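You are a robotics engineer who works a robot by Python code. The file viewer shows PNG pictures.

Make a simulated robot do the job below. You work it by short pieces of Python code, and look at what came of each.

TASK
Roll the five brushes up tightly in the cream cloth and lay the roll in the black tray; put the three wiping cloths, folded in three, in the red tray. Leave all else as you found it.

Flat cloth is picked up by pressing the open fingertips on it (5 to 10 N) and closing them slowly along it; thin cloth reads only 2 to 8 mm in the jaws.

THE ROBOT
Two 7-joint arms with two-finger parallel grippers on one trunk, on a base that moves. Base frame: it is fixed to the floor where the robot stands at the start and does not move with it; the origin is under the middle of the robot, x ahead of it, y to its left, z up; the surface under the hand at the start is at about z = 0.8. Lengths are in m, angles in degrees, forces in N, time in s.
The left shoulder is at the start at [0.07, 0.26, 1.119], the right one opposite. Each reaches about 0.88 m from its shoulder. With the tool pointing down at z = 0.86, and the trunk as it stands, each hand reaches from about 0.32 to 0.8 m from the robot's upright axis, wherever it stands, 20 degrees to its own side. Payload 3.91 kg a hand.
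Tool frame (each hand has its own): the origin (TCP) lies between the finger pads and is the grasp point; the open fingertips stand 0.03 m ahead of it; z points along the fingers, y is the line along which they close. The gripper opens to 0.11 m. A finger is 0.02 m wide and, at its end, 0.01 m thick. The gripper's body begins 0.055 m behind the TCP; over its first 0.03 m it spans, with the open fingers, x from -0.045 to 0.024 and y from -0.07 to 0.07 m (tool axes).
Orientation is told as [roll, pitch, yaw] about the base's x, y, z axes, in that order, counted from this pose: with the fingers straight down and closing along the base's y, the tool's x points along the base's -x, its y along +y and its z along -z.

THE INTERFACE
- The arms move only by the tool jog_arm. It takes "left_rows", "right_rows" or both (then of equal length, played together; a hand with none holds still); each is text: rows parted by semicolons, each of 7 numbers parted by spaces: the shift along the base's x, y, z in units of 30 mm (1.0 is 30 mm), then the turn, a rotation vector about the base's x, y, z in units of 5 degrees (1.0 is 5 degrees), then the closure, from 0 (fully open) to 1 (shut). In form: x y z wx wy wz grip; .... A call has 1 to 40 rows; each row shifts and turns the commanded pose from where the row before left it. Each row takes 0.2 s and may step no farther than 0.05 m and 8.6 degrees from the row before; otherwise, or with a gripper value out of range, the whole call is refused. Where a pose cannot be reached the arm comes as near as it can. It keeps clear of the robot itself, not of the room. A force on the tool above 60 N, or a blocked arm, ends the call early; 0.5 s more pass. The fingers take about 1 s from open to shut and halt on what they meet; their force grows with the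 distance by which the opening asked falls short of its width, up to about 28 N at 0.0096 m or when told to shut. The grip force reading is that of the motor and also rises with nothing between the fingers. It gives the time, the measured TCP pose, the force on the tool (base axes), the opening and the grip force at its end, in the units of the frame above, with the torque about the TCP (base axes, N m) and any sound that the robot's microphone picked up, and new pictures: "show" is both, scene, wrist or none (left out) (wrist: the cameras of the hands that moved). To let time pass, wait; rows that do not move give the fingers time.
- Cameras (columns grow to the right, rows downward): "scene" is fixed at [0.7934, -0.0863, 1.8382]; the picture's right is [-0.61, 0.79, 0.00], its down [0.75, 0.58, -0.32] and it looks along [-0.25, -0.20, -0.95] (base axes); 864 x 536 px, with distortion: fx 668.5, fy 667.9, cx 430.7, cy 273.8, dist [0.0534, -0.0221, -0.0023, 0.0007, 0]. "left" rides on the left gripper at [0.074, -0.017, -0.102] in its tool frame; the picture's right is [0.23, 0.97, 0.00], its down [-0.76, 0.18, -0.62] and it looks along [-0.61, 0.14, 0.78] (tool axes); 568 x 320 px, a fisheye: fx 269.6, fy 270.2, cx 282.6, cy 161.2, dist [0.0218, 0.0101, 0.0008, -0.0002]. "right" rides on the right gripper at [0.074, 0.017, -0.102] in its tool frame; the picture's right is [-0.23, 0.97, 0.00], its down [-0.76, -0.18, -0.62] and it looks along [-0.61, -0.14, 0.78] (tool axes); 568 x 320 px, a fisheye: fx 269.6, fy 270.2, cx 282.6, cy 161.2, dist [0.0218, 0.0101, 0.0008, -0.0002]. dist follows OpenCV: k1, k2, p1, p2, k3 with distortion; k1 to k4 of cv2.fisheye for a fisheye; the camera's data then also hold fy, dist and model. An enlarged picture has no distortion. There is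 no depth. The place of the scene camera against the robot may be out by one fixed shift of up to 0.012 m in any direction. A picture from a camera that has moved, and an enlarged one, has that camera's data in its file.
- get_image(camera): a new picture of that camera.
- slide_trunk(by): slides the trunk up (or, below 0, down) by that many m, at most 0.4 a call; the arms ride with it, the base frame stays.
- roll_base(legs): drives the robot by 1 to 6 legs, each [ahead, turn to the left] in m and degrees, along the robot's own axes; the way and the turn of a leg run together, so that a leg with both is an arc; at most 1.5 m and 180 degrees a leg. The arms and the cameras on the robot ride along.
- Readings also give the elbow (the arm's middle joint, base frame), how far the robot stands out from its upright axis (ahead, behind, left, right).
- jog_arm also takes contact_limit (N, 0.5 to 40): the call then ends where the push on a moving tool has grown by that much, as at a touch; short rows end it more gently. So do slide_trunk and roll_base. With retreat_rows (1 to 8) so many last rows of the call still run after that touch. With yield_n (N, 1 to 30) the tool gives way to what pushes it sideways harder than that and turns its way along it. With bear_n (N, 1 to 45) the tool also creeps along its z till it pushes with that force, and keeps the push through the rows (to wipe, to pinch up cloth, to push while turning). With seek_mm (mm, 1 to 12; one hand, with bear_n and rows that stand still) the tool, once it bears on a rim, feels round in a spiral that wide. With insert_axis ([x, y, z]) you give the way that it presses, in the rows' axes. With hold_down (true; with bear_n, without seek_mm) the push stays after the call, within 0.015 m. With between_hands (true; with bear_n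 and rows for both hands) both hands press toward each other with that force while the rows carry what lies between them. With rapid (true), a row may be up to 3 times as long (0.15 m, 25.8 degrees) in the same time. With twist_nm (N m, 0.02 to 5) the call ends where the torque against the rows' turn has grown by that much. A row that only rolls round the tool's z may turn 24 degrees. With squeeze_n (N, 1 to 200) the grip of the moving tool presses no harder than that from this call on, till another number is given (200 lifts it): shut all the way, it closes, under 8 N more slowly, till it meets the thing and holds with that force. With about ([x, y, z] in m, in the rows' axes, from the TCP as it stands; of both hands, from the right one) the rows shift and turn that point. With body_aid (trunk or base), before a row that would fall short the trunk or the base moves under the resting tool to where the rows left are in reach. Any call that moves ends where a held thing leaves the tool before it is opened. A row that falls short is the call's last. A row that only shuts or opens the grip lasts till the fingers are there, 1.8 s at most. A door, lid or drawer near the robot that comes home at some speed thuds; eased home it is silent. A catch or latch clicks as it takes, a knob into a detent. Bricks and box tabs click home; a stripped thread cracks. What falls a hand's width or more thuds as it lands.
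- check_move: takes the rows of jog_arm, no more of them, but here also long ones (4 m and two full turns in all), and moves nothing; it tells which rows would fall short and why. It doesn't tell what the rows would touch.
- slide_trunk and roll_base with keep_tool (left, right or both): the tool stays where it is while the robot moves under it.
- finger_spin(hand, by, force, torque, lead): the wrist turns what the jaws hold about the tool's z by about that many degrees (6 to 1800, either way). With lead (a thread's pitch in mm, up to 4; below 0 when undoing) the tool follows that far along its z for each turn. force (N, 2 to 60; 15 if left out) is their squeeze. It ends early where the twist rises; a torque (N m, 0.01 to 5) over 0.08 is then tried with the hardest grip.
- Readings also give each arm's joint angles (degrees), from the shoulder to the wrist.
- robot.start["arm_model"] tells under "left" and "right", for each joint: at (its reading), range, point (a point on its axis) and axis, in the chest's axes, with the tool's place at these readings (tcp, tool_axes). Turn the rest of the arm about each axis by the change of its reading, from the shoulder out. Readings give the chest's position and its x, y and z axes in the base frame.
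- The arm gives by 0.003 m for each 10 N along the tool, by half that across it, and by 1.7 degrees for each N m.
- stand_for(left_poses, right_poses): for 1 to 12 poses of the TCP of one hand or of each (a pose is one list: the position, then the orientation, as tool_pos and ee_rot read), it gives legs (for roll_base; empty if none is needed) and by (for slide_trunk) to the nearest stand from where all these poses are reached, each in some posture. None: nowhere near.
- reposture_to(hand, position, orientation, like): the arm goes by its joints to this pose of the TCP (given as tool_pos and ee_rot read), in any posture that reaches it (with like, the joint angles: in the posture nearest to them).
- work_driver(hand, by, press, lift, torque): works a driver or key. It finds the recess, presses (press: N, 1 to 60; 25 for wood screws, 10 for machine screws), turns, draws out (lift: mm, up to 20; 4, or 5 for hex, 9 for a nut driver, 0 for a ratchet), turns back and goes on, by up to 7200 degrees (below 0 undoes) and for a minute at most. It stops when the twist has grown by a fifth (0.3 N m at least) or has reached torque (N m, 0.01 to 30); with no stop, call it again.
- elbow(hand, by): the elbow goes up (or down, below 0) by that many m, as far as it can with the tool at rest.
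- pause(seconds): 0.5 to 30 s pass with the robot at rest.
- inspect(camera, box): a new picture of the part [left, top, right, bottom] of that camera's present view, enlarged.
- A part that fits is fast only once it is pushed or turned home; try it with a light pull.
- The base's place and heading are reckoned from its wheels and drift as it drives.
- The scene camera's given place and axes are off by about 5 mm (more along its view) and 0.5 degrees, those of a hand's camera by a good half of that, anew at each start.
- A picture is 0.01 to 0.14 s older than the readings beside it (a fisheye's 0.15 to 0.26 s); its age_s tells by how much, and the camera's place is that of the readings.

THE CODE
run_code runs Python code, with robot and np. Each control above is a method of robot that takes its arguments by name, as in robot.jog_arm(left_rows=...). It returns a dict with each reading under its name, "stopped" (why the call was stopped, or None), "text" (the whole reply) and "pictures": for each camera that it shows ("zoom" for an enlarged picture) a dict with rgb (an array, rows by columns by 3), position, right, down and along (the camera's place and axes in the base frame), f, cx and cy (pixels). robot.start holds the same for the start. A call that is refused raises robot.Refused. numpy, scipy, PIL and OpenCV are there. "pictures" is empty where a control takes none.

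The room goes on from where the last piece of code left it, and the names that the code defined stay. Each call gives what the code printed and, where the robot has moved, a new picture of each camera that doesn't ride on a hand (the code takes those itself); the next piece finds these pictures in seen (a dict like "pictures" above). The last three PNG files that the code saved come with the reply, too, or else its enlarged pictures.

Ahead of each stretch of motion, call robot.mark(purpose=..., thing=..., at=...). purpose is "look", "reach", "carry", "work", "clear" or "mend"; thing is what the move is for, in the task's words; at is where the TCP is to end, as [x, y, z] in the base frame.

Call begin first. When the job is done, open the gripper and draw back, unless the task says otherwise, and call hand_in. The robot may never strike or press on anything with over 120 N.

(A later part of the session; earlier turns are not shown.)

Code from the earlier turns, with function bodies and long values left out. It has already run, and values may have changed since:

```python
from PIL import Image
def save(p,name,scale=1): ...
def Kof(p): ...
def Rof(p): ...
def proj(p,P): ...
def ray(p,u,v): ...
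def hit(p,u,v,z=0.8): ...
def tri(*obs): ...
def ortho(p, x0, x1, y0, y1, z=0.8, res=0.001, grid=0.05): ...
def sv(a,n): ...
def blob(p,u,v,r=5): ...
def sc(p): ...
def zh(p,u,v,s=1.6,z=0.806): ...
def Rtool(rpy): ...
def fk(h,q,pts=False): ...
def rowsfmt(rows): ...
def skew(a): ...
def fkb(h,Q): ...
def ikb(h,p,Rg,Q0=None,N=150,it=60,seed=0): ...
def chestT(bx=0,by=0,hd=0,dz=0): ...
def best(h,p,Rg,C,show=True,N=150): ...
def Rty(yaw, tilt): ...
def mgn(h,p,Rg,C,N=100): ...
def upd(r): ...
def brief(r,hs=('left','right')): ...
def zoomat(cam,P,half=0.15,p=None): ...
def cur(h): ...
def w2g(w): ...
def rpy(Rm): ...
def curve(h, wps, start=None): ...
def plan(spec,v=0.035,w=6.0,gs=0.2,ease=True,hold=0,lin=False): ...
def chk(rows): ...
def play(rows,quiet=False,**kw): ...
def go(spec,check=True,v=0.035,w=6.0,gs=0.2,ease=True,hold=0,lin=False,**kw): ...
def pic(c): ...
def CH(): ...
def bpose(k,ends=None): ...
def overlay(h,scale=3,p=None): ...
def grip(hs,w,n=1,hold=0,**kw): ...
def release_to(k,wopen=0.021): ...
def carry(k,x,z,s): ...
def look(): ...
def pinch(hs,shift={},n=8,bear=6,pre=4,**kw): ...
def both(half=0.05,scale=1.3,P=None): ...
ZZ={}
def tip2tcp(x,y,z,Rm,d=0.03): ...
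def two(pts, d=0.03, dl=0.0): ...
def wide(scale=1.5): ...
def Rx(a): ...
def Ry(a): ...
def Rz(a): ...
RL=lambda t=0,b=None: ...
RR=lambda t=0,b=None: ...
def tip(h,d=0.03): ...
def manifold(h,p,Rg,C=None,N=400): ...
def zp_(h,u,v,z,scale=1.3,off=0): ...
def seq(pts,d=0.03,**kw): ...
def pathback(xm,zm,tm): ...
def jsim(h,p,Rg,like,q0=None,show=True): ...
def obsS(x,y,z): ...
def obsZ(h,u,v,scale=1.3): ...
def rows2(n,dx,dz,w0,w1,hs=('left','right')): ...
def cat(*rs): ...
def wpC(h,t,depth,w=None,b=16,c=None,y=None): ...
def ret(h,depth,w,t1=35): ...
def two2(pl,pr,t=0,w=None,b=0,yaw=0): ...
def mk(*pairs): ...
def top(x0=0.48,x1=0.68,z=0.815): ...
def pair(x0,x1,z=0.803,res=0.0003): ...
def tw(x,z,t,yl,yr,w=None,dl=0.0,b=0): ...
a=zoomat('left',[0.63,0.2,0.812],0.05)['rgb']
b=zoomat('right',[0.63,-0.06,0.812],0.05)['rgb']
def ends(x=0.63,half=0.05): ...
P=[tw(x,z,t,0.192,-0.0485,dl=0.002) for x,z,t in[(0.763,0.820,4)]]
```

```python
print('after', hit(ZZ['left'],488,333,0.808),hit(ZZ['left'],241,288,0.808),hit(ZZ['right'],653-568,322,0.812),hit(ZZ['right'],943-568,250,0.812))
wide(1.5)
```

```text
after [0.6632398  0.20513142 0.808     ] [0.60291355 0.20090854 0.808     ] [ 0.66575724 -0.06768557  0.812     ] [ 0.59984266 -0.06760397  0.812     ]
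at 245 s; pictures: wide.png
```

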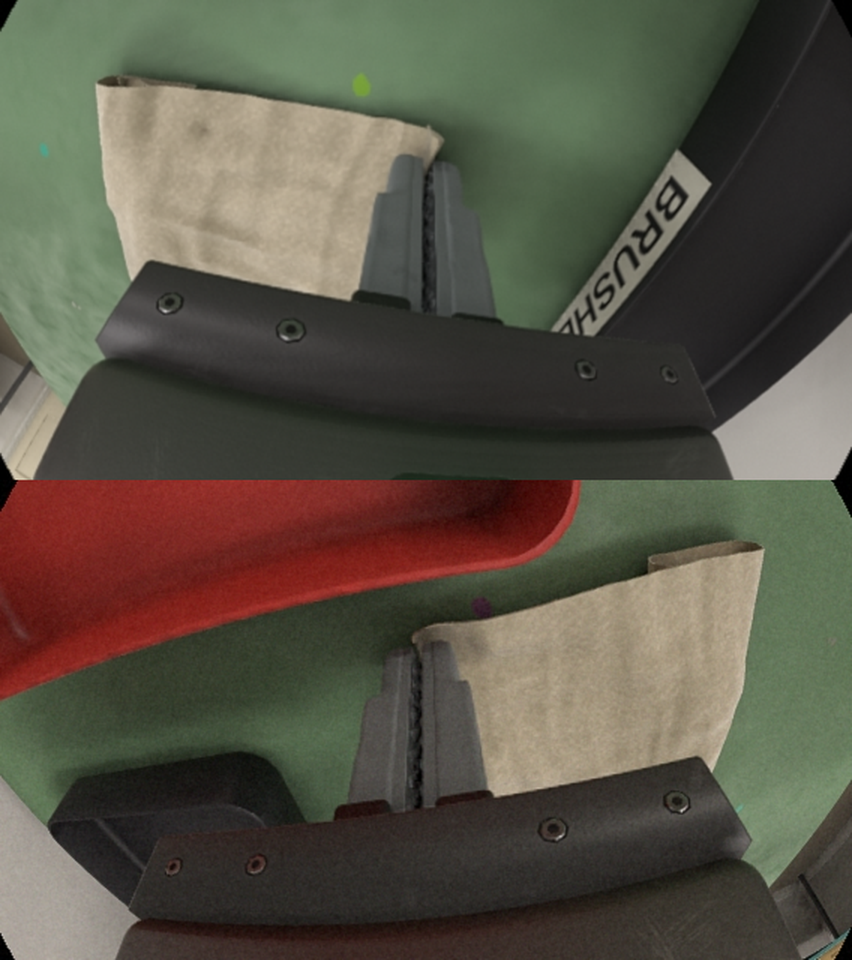

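```python
robot.mark(purpose='work',thing='cream cloth, lay the free end down',at=[0.745,0.192,0.838])
r=go(mk(tw(0.745,0.808,6,0.192,-0.0485,dl=0.002)),v=0.010,w=3,quiet=True)
robot.mark(purpose='clear',thing='cream cloth, free end',at=[0.75,0.192,0.875])
r=play(cat(rows2(1,0.005,0,0.016,0.016),rows2(2,0,0,0.016,0.016)),quiet=True)
robot.mark(purpose='reach',thing='roll of brushes',at=[0.633,0.116,0.885])
P=[tw(0.752,0.836,5,0.192,-0.0485,0.018,dl=0.002),tw(0.715,0.862,2,0.16,-0.02,0.04,b=6),tw(0.633,0.856,0,0.108,0.024,0.078,b=13)]
r=go(mk(*P),v=0.022,w=4)
wide(1.5); top(0.56,0.78)
```

```text
t=249.7 stopped=None
 left p=[0.6322, 0.1145, 0.8851] rot=[-0.1, -13.0, -89.8] F=[0.0, -0.3, -0.2] w=0.0781 gf=0.2 q=[80, 24, -114, 106, -52, -13, 78]
 right p=[0.6325, 0.0174, 0.8856] rot=[-0.1, -12.7, 90.2] F=[0.5, 0.1, 0.0] w=0.0784 gf=0.1 q=[79, 4, -112, 93, -55, -12, 86]
at 250 s; pictures: scene, wide.png, os.png
```

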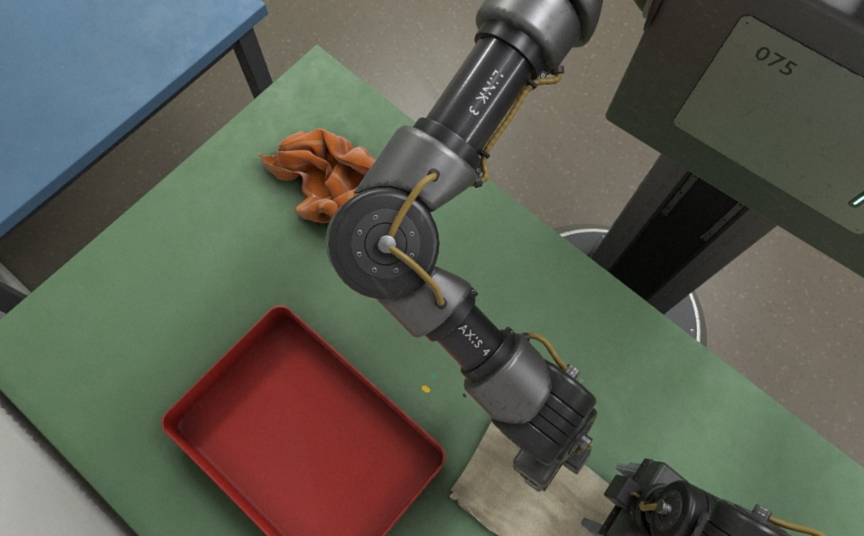

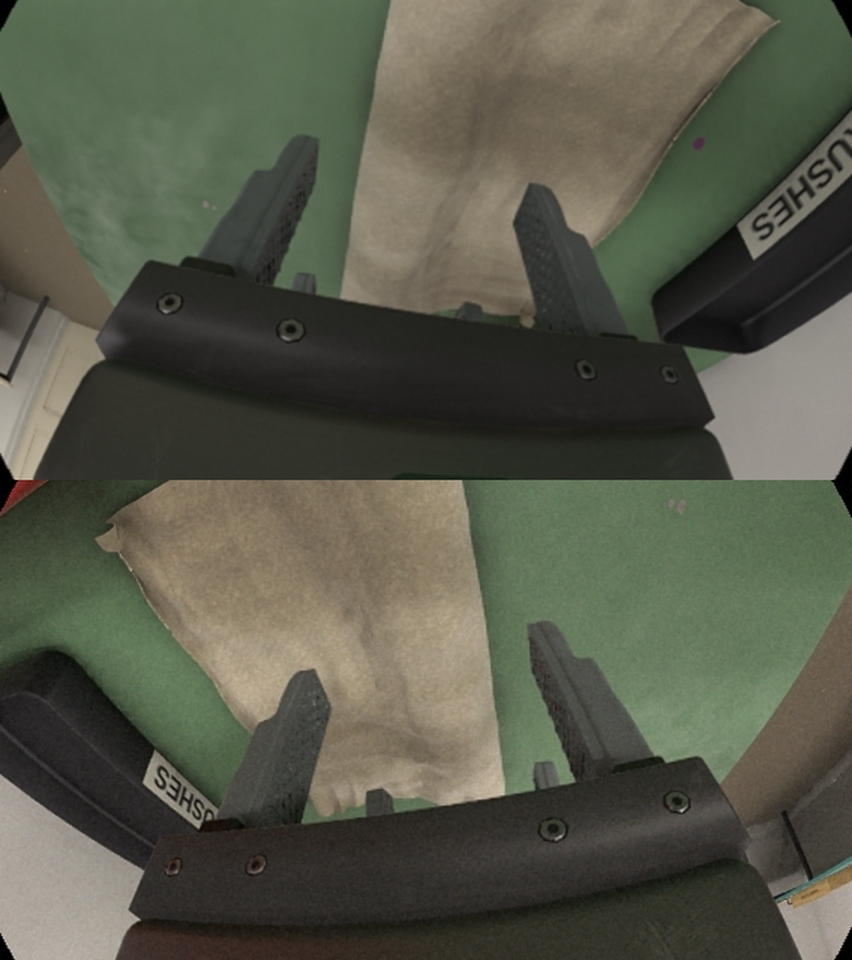

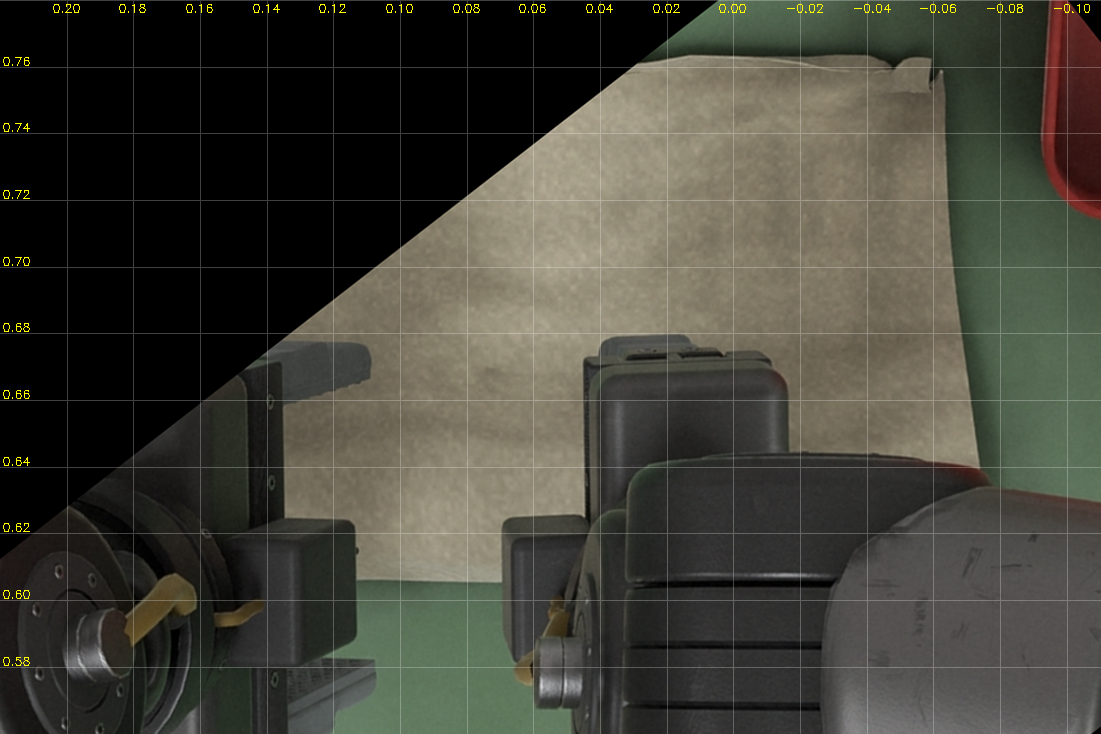

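```python
a=zoomat('right',[0.755,-0.05,0.805],0.035)['rgb'];b=zoomat('scene',[0.755,-0.05,0.805],0.035)['rgb']
hh=min(a.shape[0],b.shape[0]);Image.fromarray(np.hstack([a[:hh],b[:hh]])).save('z.png')
sv(np.hstack([ortho(pic('left'),0.58,0.78,0.04,0.20,z=0.812,res=0.0003,grid=0.02),ortho(pic('right'),0.58,0.78,-0.07,0.09,z=0.812,res=0.0003,grid=0.02)]),'o.png')
```

```text
at 250 s; pictures: z.png, o.png
```

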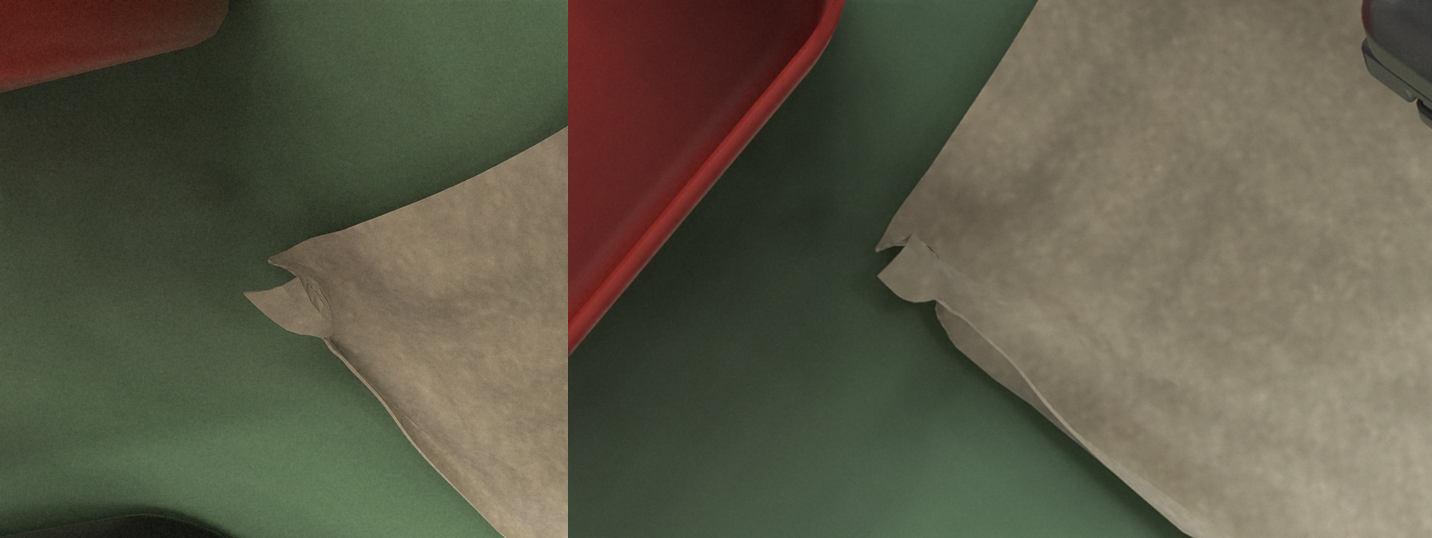

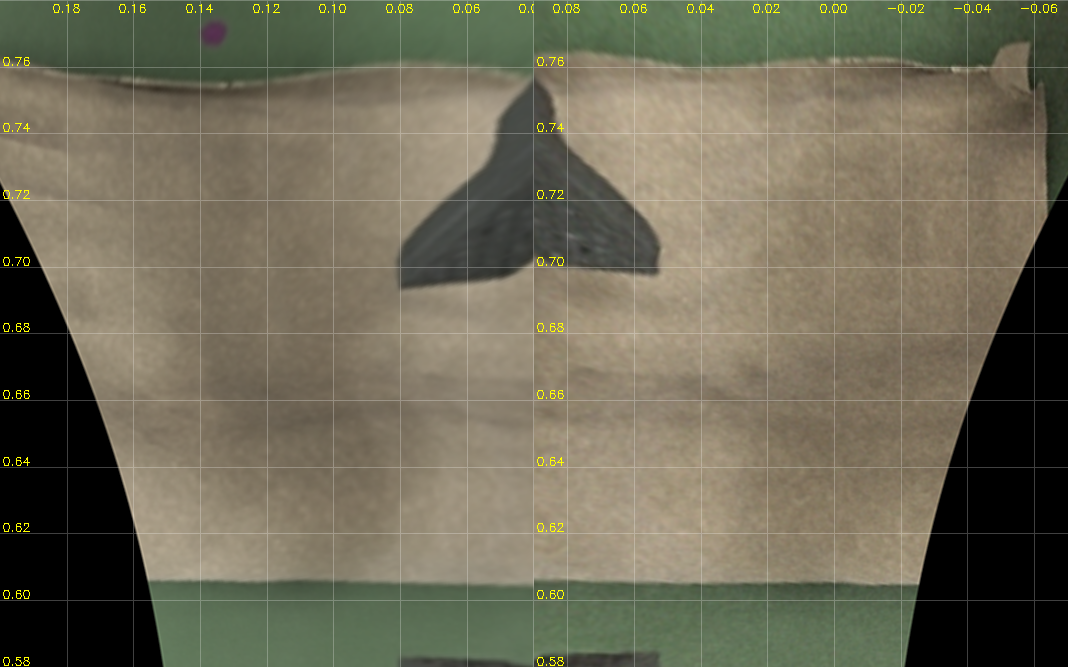

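```python
BETA=13;YL=0.108;YR=0.024
robot.mark(purpose='reach',thing='roll of brushes',at=[0.637,0.115,0.836])
r=seq([(0.637,0.825,0),(0.637,0.8065,0)],v=0.016,contact_limit=4)
if not r['stopped']:
    r=play(cat(rows2(8,0,0,0.078,0.036),rows2(2,0,0,0.036,0.036)),squeeze_n=9)
wide(1.5); top(0.56,0.78)
```

```text
t=252.1 stopped=None
 left p=[0.6374, 0.1147, 0.8356] rot=[-0.2, -13.1, -89.8] F=[0.0, -0.2, 0.1] w=0.0781 gf=0.0 q=[75, 22, -116, 98, -48, -14, 71]
 right p=[0.6372, 0.0176, 0.8356] rot=[0.3, -13.0, 90.1] F=[0.0, 0.1, 0.3] w=0.0784 gf=0.1 q=[74, 3, -114, 85, -51, -12, 79]
t=260.7 stopped=stopped in row 7 (left hand): the held thing left the tool; the commanded pose is now the measured one
 left p=[0.6377, 0.1151, 0.8359] rot=[-0.2, -13.2, -90.0] F=[0.1, -0.4, 0.2] w=0.0387 gf=0.7 q=[75, 22, -115, 98, -48, -14, 70]
 right p=[0.6372, 0.0169, 0.8355] rot=[0.0, -13.3, 90.0] F=[-0.2, 0.1, 0.4] w=0.0391 gf=1.3 q=[74, 3, -114, 86, -51, -12, 79]
at 261 s; pictures: scene, wide.png, os.png
```

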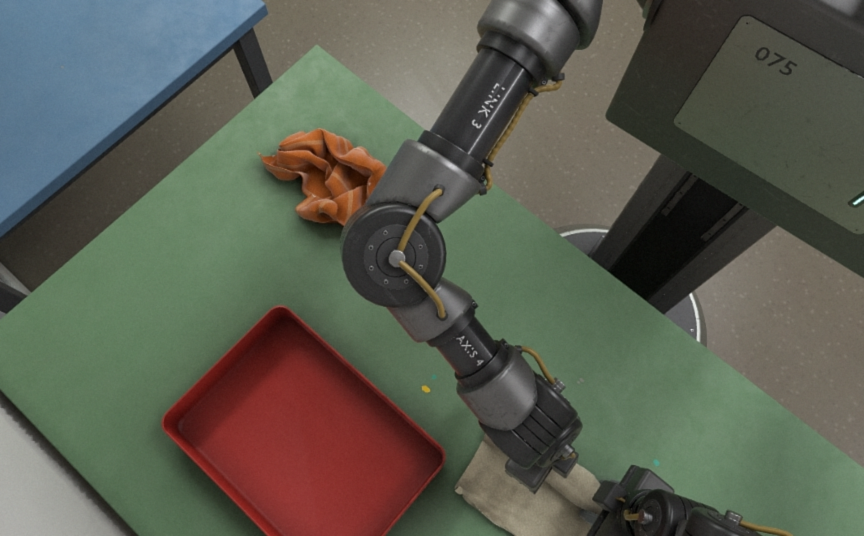

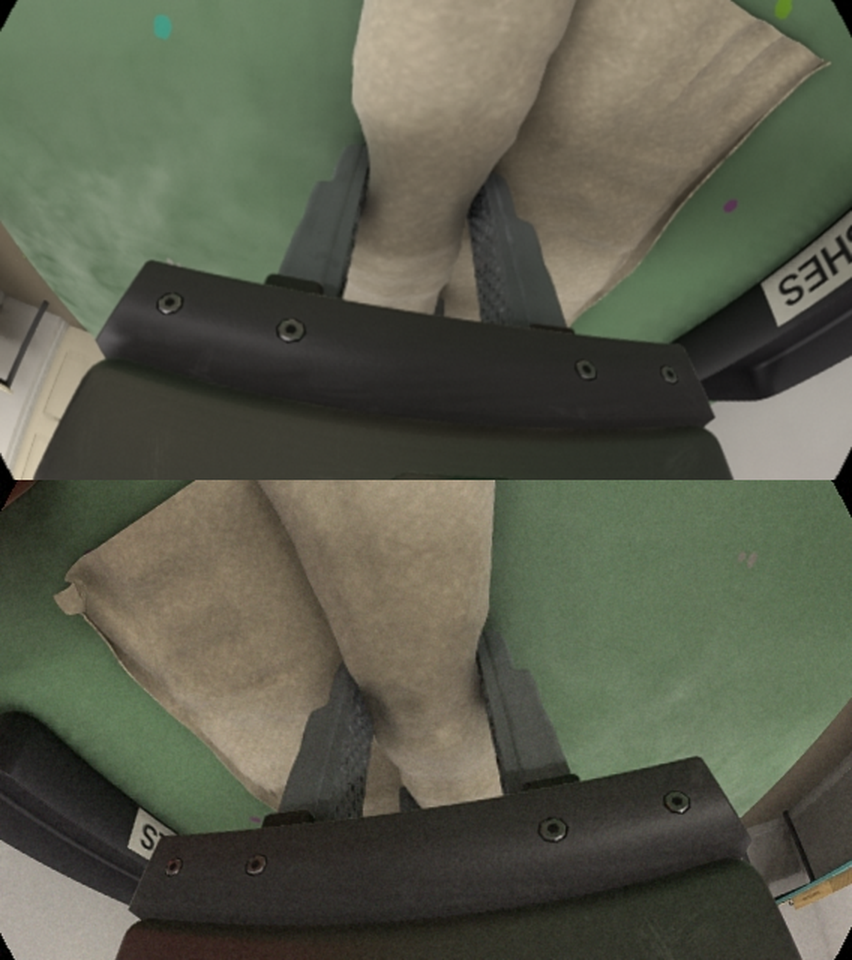

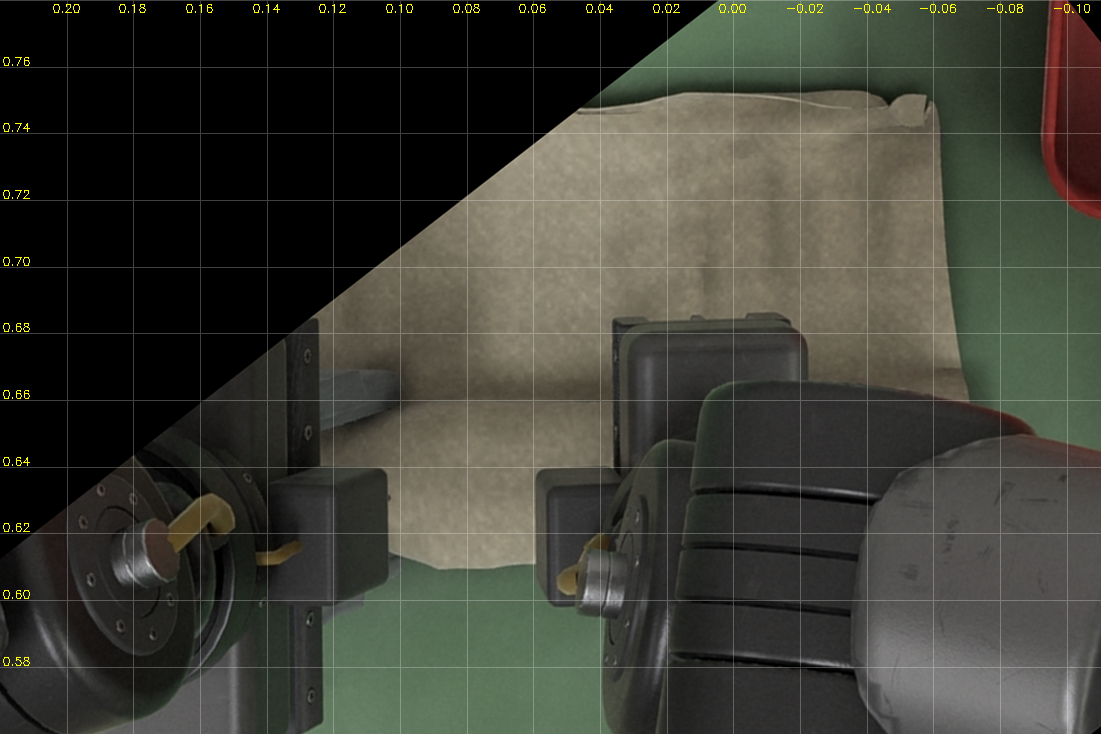

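```python
r=grip(['left','right'],0.0,squeeze_n=9)
wide(1.5)
```

```text
t=262.2 stopped=None
 left p=[0.6381, 0.115, 0.8362] rot=[-0.2, -13.3, -90.0] F=[0.1, -0.7, 0.9] w=0.0264 gf=7.0 q=[75, 22, -115, 98, -48, -14, 70]
 right p=[0.6371, 0.0165, 0.8364] rot=[0.0, -13.5, 90.0] F=[0.3, 0.5, 1.1] w=0.0267 gf=8.0 q=[74, 4, -114, 86, -51, -12, 79]
at 262 s; pictures: scene, wide.png
```

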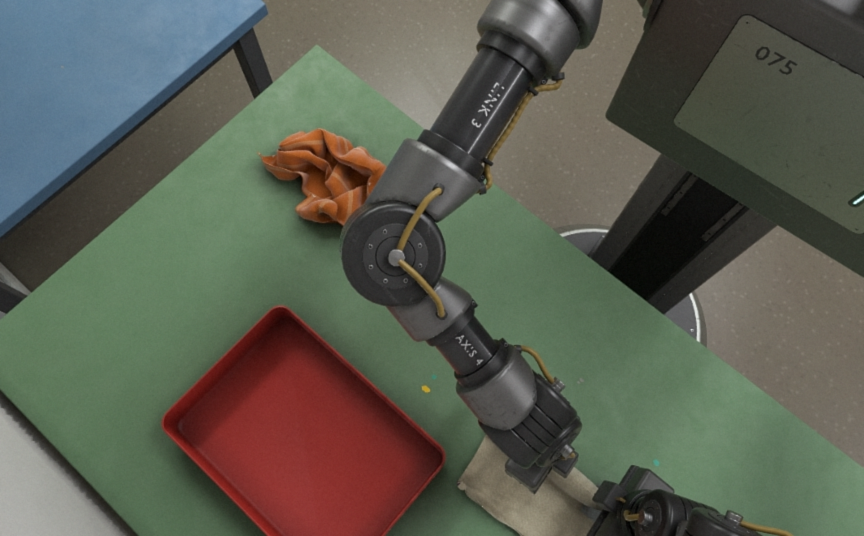

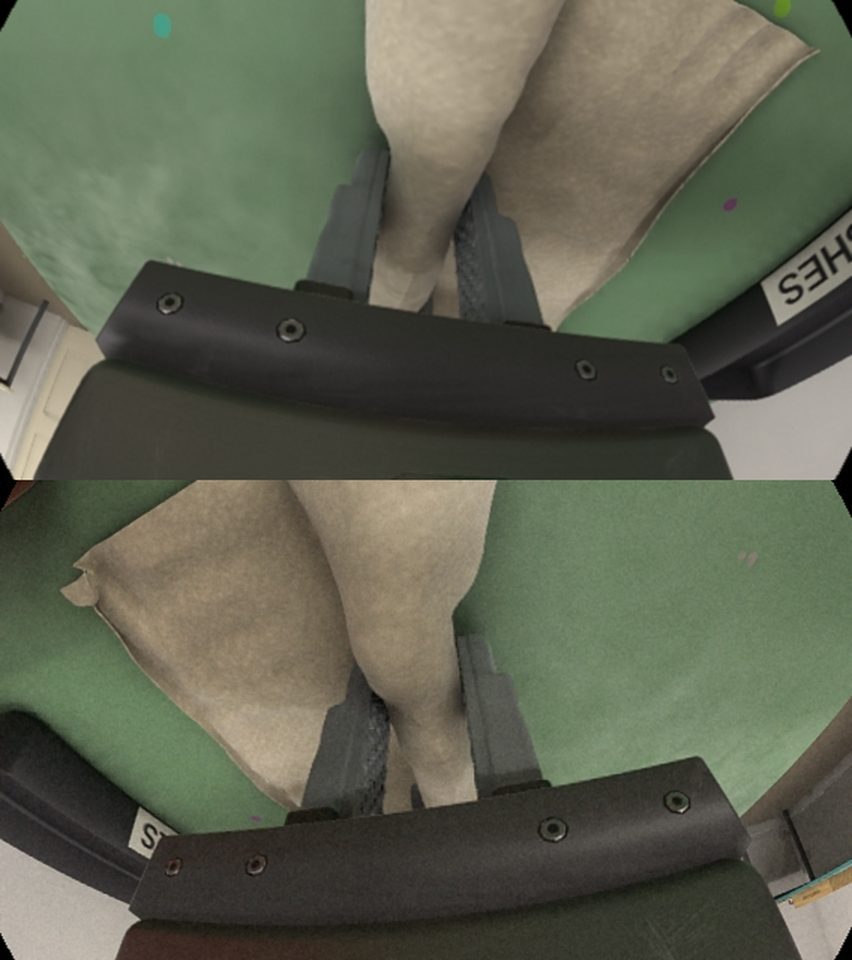

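```python
YL=0.1082;YR=0.0236
robot.mark(purpose='work',thing='roll of brushes, wind the free end under',at=[0.57,0.115,0.955])
r=seq([(0.634,0.83,0),(0.612,0.885,0),(0.570,0.925,-3)],v=0.016)
wide(1.5); top(0.50,0.72,z=0.9)
```

```text
t=264.8 stopped=None
 left p=[0.5679, 0.1156, 0.9538] rot=[3.0, -12.8, -90.7] F=[-0.1, 1.3, -0.8] w=0.0245 gf=8.1 q=[87, 24, -112, 128, -60, -22, 97]
 right p=[0.5687, 0.0171, 0.9532] rot=[-3.1, -12.8, 90.8] F=[0.6, -1.4, 0.2] w=0.0236 gf=7.2 q=[85, 3, -107, 114, -65, -19, 106]
at 265 s; pictures: scene, wide.png, os.png
```

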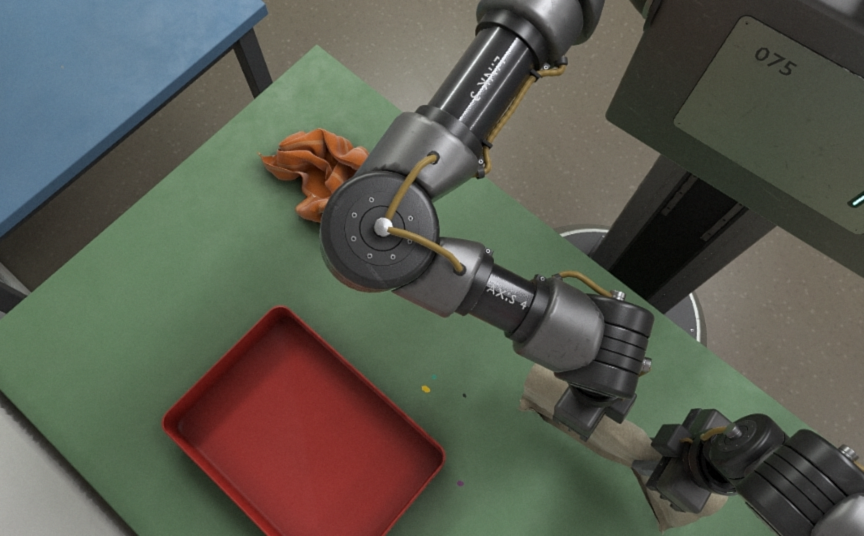

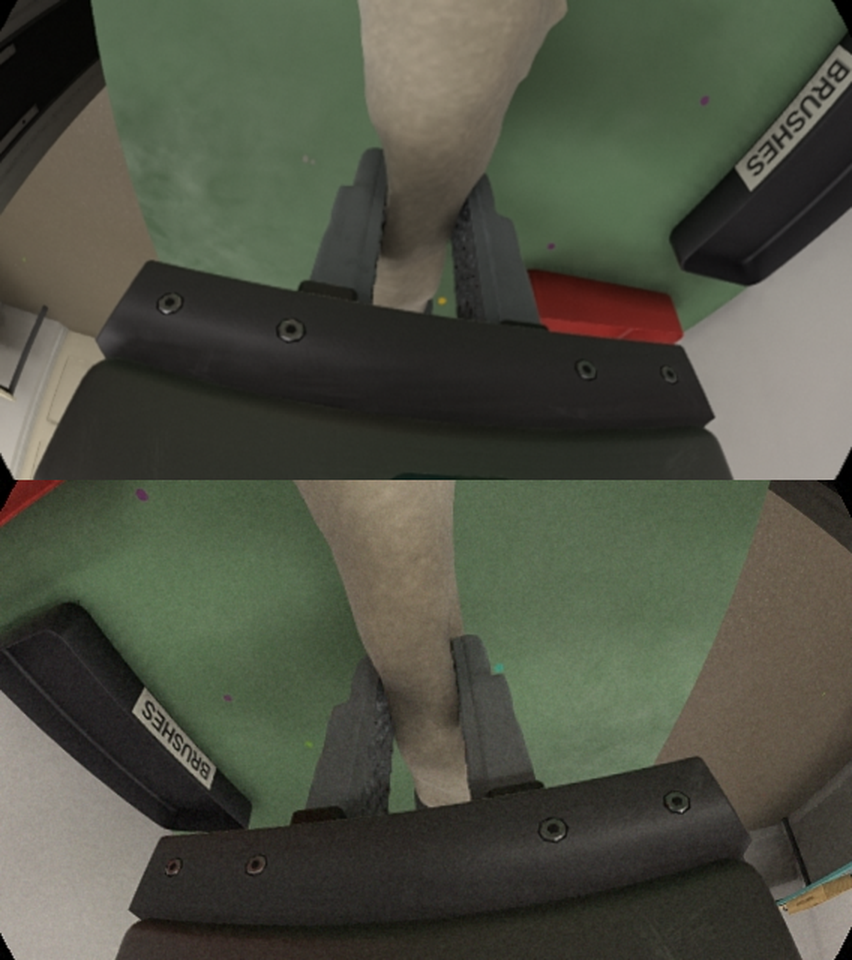

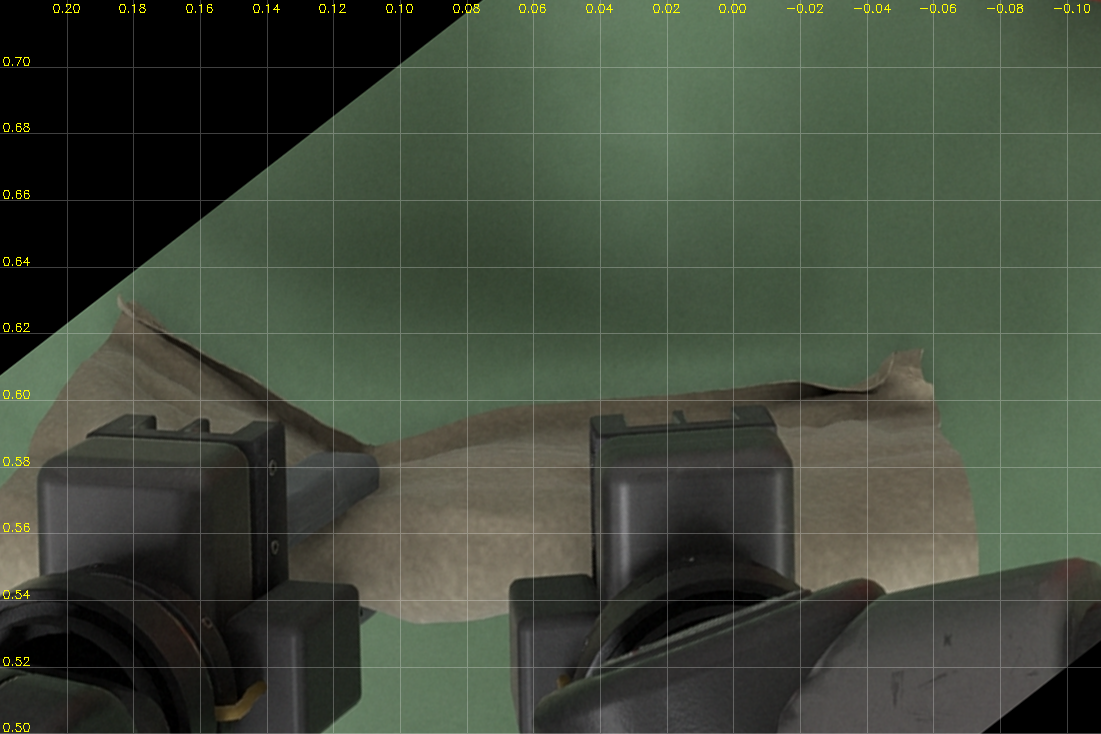

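```python
r=seq([(0.592,0.912,-7),(0.625,0.888,-16),(0.660,0.853,-28),(0.692,0.824,-39)],v=0.014,w=4)
wide(1.5); top(0.54,0.76,z=0.805)
```

```text
t=271.1 stopped=None
 left p=[0.6742, 0.1149, 0.8474] rot=[39.8, -9.9, -98.4] F=[-0.6, -0.1, 0.7] w=0.0158 gf=7.2 q=[69, 27, -124, 109, -8, -60, 39]
 right p=[0.6734, 0.0175, 0.8474] rot=[-39.8, -10.1, 98.0] F=[0.2, -0.2, 0.8] w=0.0161 gf=8.0 q=[74, 0, -126, 97, -38, -59, 79]
at 272 s; pictures: scene, wide.png, os.png
```

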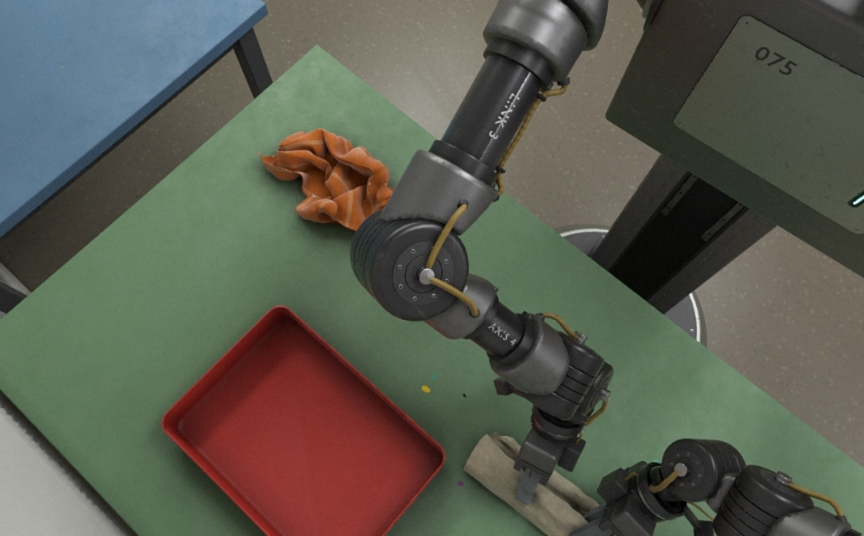

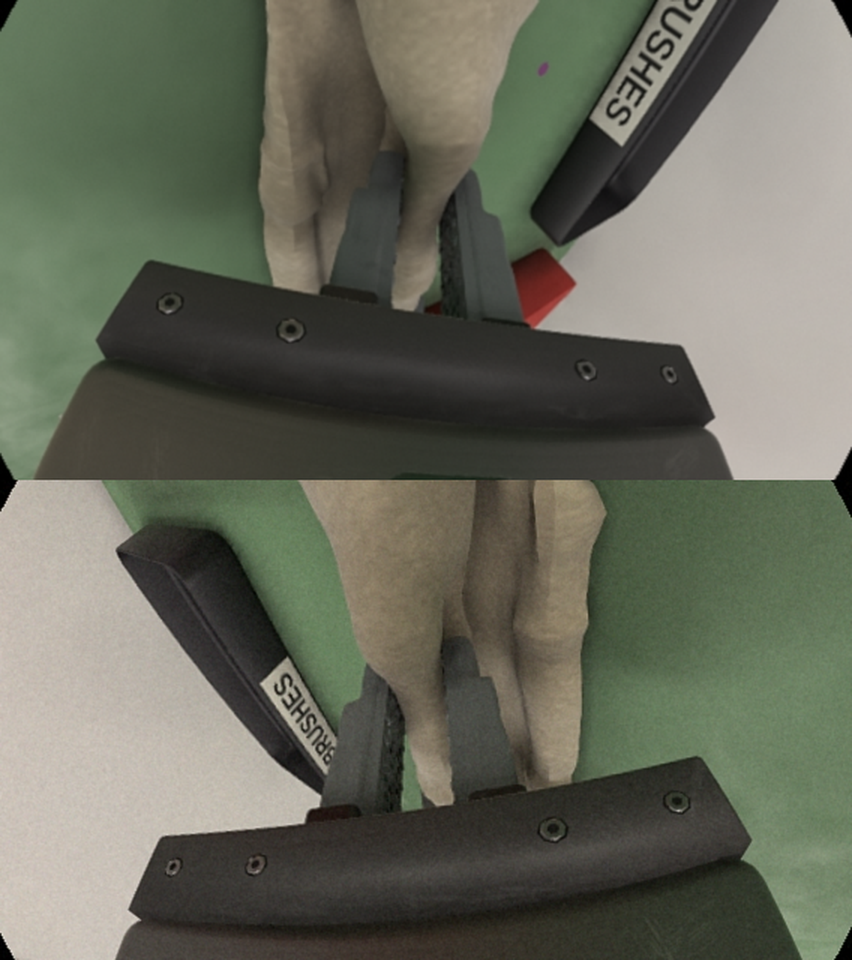

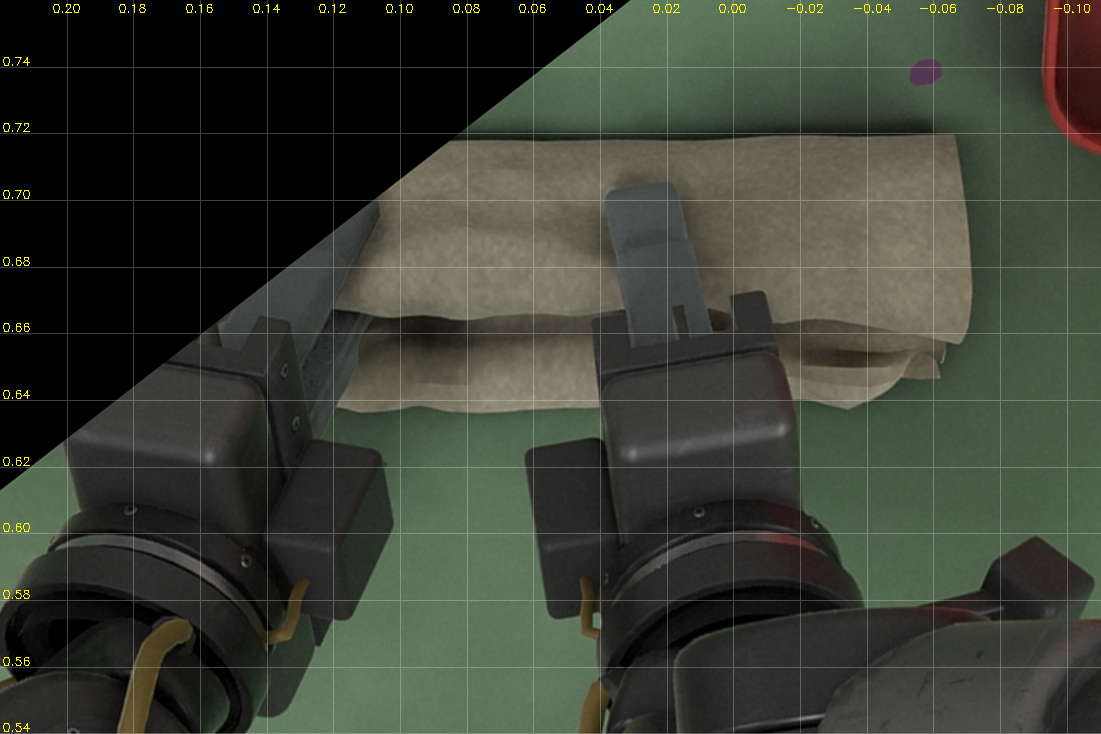

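```python
a=zoomat('scene',[0.67,-0.04,0.805],0.05)['rgb'];b=zoomat('right',[0.655,-0.01,0.805],0.05)['rgb'];c=zoomat('left',[0.655,0.14,0.805],0.05)['rgb']
Image.fromarray(a).save('zs.png');Image.fromarray(np.hstack([c,b])).save('z.png')
```

```text
at 272 s; pictures: zs.png, z.png
```

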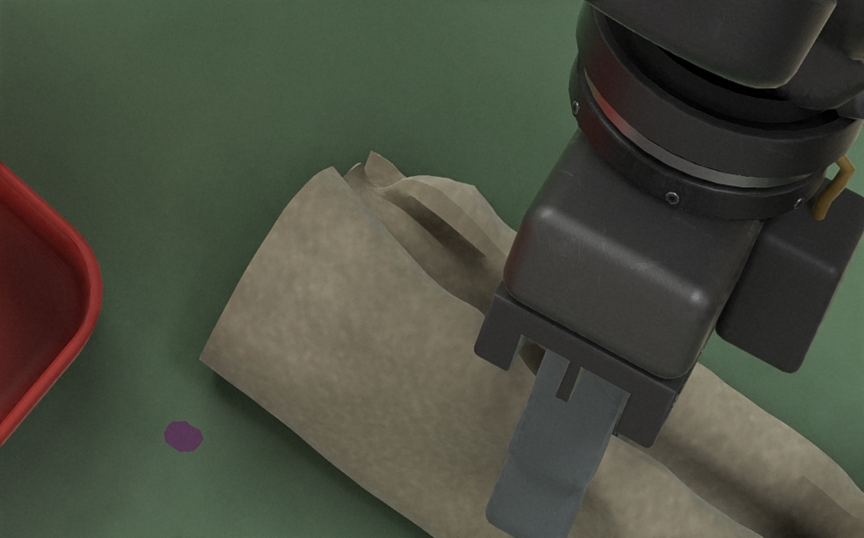

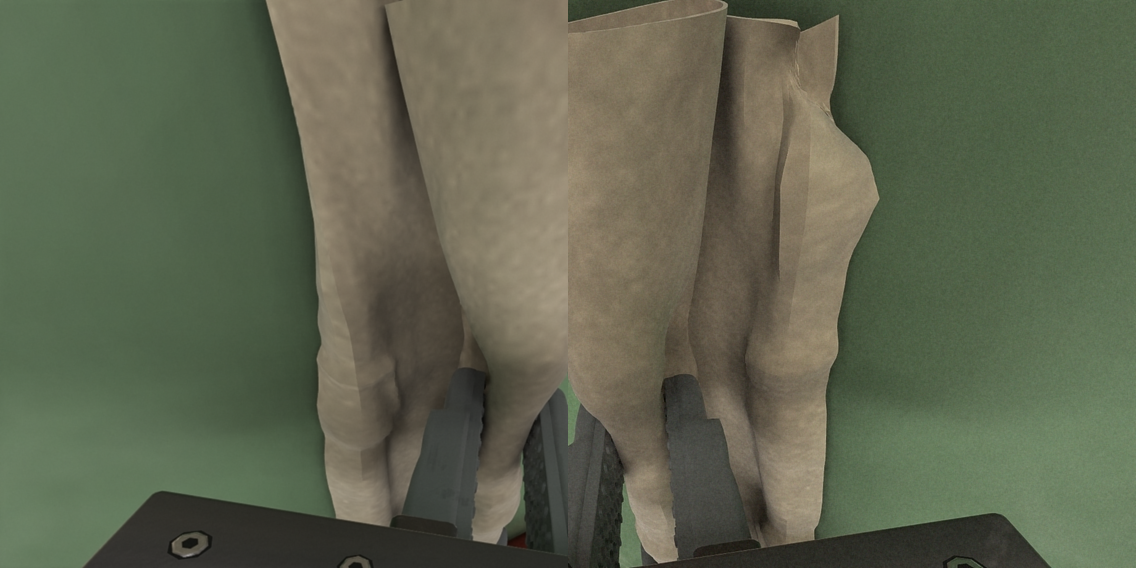

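```python
robot.mark(purpose='clear',thing='roll of brushes',at=[0.665,0.115,0.89])
r=play(cat(rows2(1,-0.002,0.003,0.028,0.028),rows2(2,0,0,0.028,0.028)),quiet=True)
r=seq([(0.668,0.848,-34,0.034),(0.660,0.862,-15,0.06),(0.672,0.862,0,0.078)],v=0.014,w=5)
wide(1.5); top(0.56,0.78,z=0.81)
sv(np.hstack([ortho(pic('left'),0.58,0.78,0.04,0.20,z=0.812,res=0.0003,grid=0.02),ortho(pic('right'),0.58,0.78,-0.07,0.09,z=0.812,res=0.0003,grid=0.02)]),'o.png')
```

```text
t=275.2 stopped=None
 left p=[0.672, 0.1152, 0.8911] rot=[0.2, -13.2, -89.7] F=[0.0, -0.1, 0.0] w=0.0787 gf=0.1 q=[78, 24, -107, 98, -57, -10, 71]
 right p=[0.6724, 0.017, 0.891] rot=[-0.1, -13.0, 90.0] F=[0.1, 0.1, 0.2] w=0.079 gf=0.1 q=[78, 4, -108, 85, -57, -8, 79]
at 275 s; pictures: scene, wide.png, os.png, o.png
```

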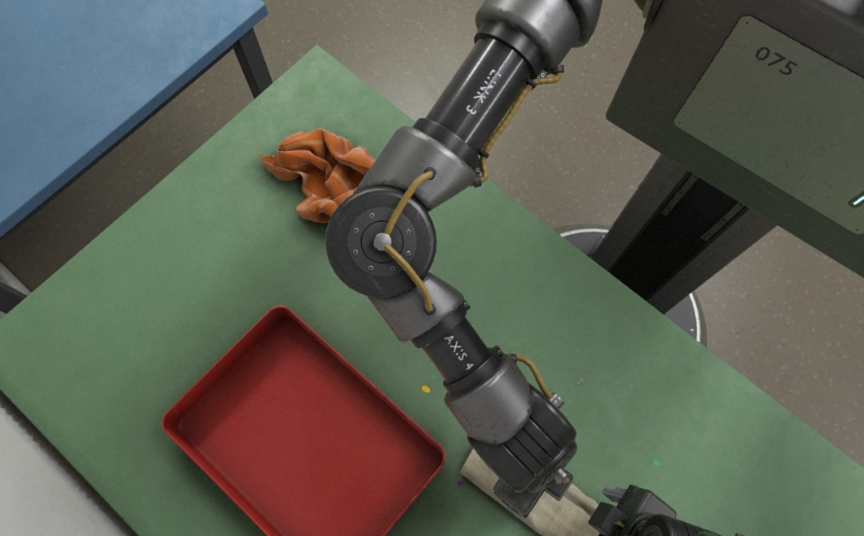

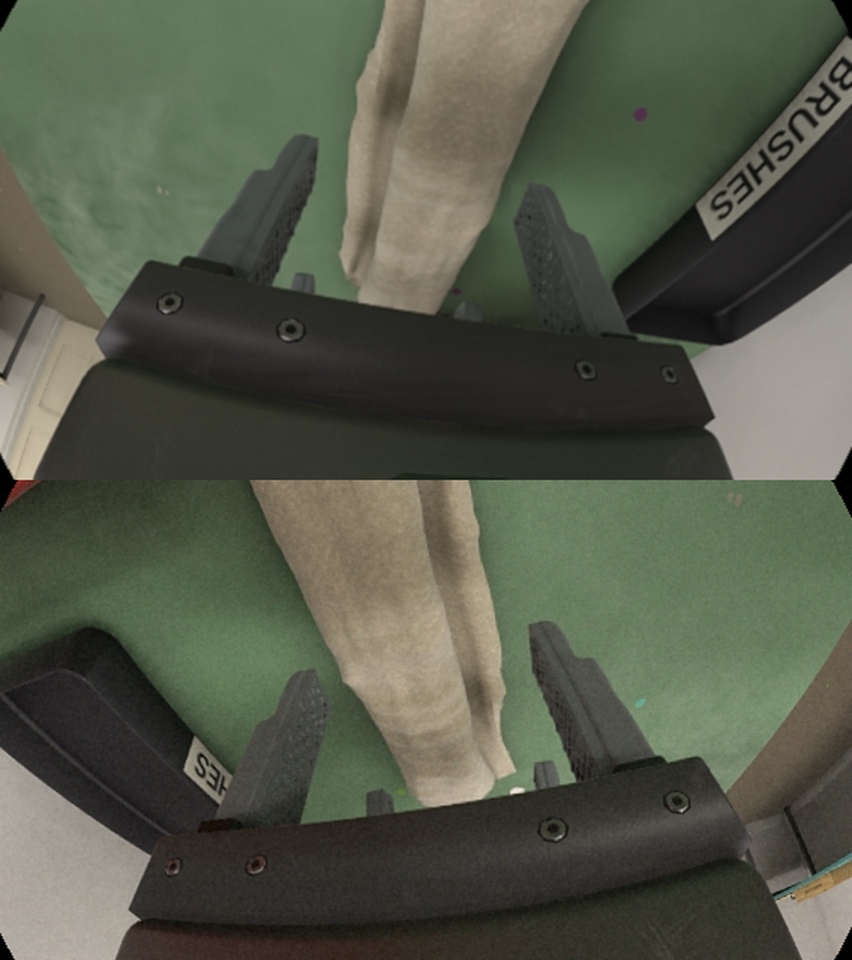

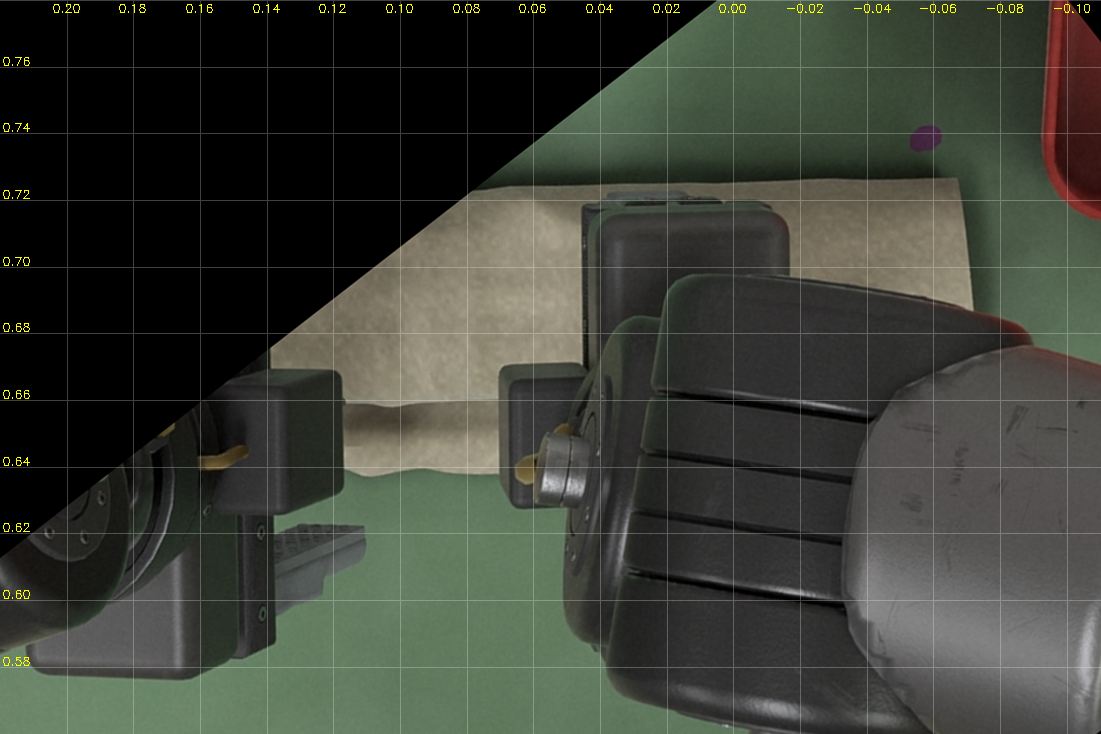

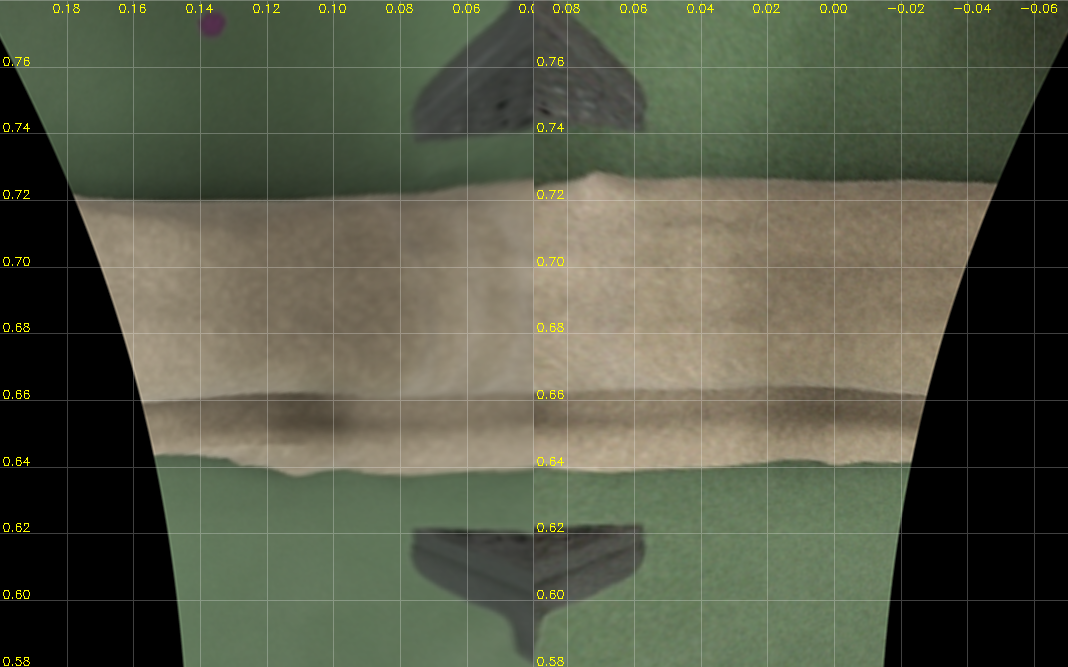

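```python
for bx,hd,dz in[(0.192,0,0.2),(0.192,0,0.1),(0.192,0,0.0),(0.192,10,0.05),(0.192,15,0.05),(0.192,20,0.05),(0.192,15,0.1),(0.192,15,0.0),(0.22,15,0.1),(0.192,0,-0.05)]:
    C=chestT(bx,0,hd,dz)
    out=[]
    for h,y in(('left',0.2),('right',0.116)):
        Rm=Rz(-3)@(RL(0) if h=='left' else RR(0))
        b=best(h,tip2tcp(0.925,y,0.81,Rm),Rm,C); out.append(b[:2] if b else None)
    print(bx,hd,dz,out)
Rl=Rz(-3)@RL(0);Rr=Rz(-3)@RR(0)
print(robot.stand_for(left_poses=[[*tip2tcp(0.925,0.2,0.81,Rl),*rpy(Rl)]],right_poses=[[*tip2tcp(0.925,0.116,0.81,Rr),*rpy(Rr)]])['text'])
```

```text
0.192 0 0.2 [None, None]
0.192 0 0.1 [None, None]
0.192 0 0.0 [(19, [71, 0, 18, 22, -38, -96, -60]), None]
0.192 10 0.05 [None, None]
0.192 15 0.05 [None, (14, [69, -9, 5, 17, -27, -80, -39])]
0.192 20 0.05 [None, (21, [67, -2, 5, 23, -53, -81, -14])]
0.192 15 0.1 [None, None]
0.192 15 0.0 [None, (15, [74, -8, 6, 17, -40, -84, -26])]
0.22 15 0.1 [None, (15, [64, -8, -2, 19, -42, -74, -22])]
0.192 0 -0.05 [(16, [79, -7, 5, 18, 47, -99, -134]), None]
legs: [[0.0, 45.0], [0.2121, 0.0], [0.0, -45.0]]
by: -0.2
at 275 s; pictures: scene
```

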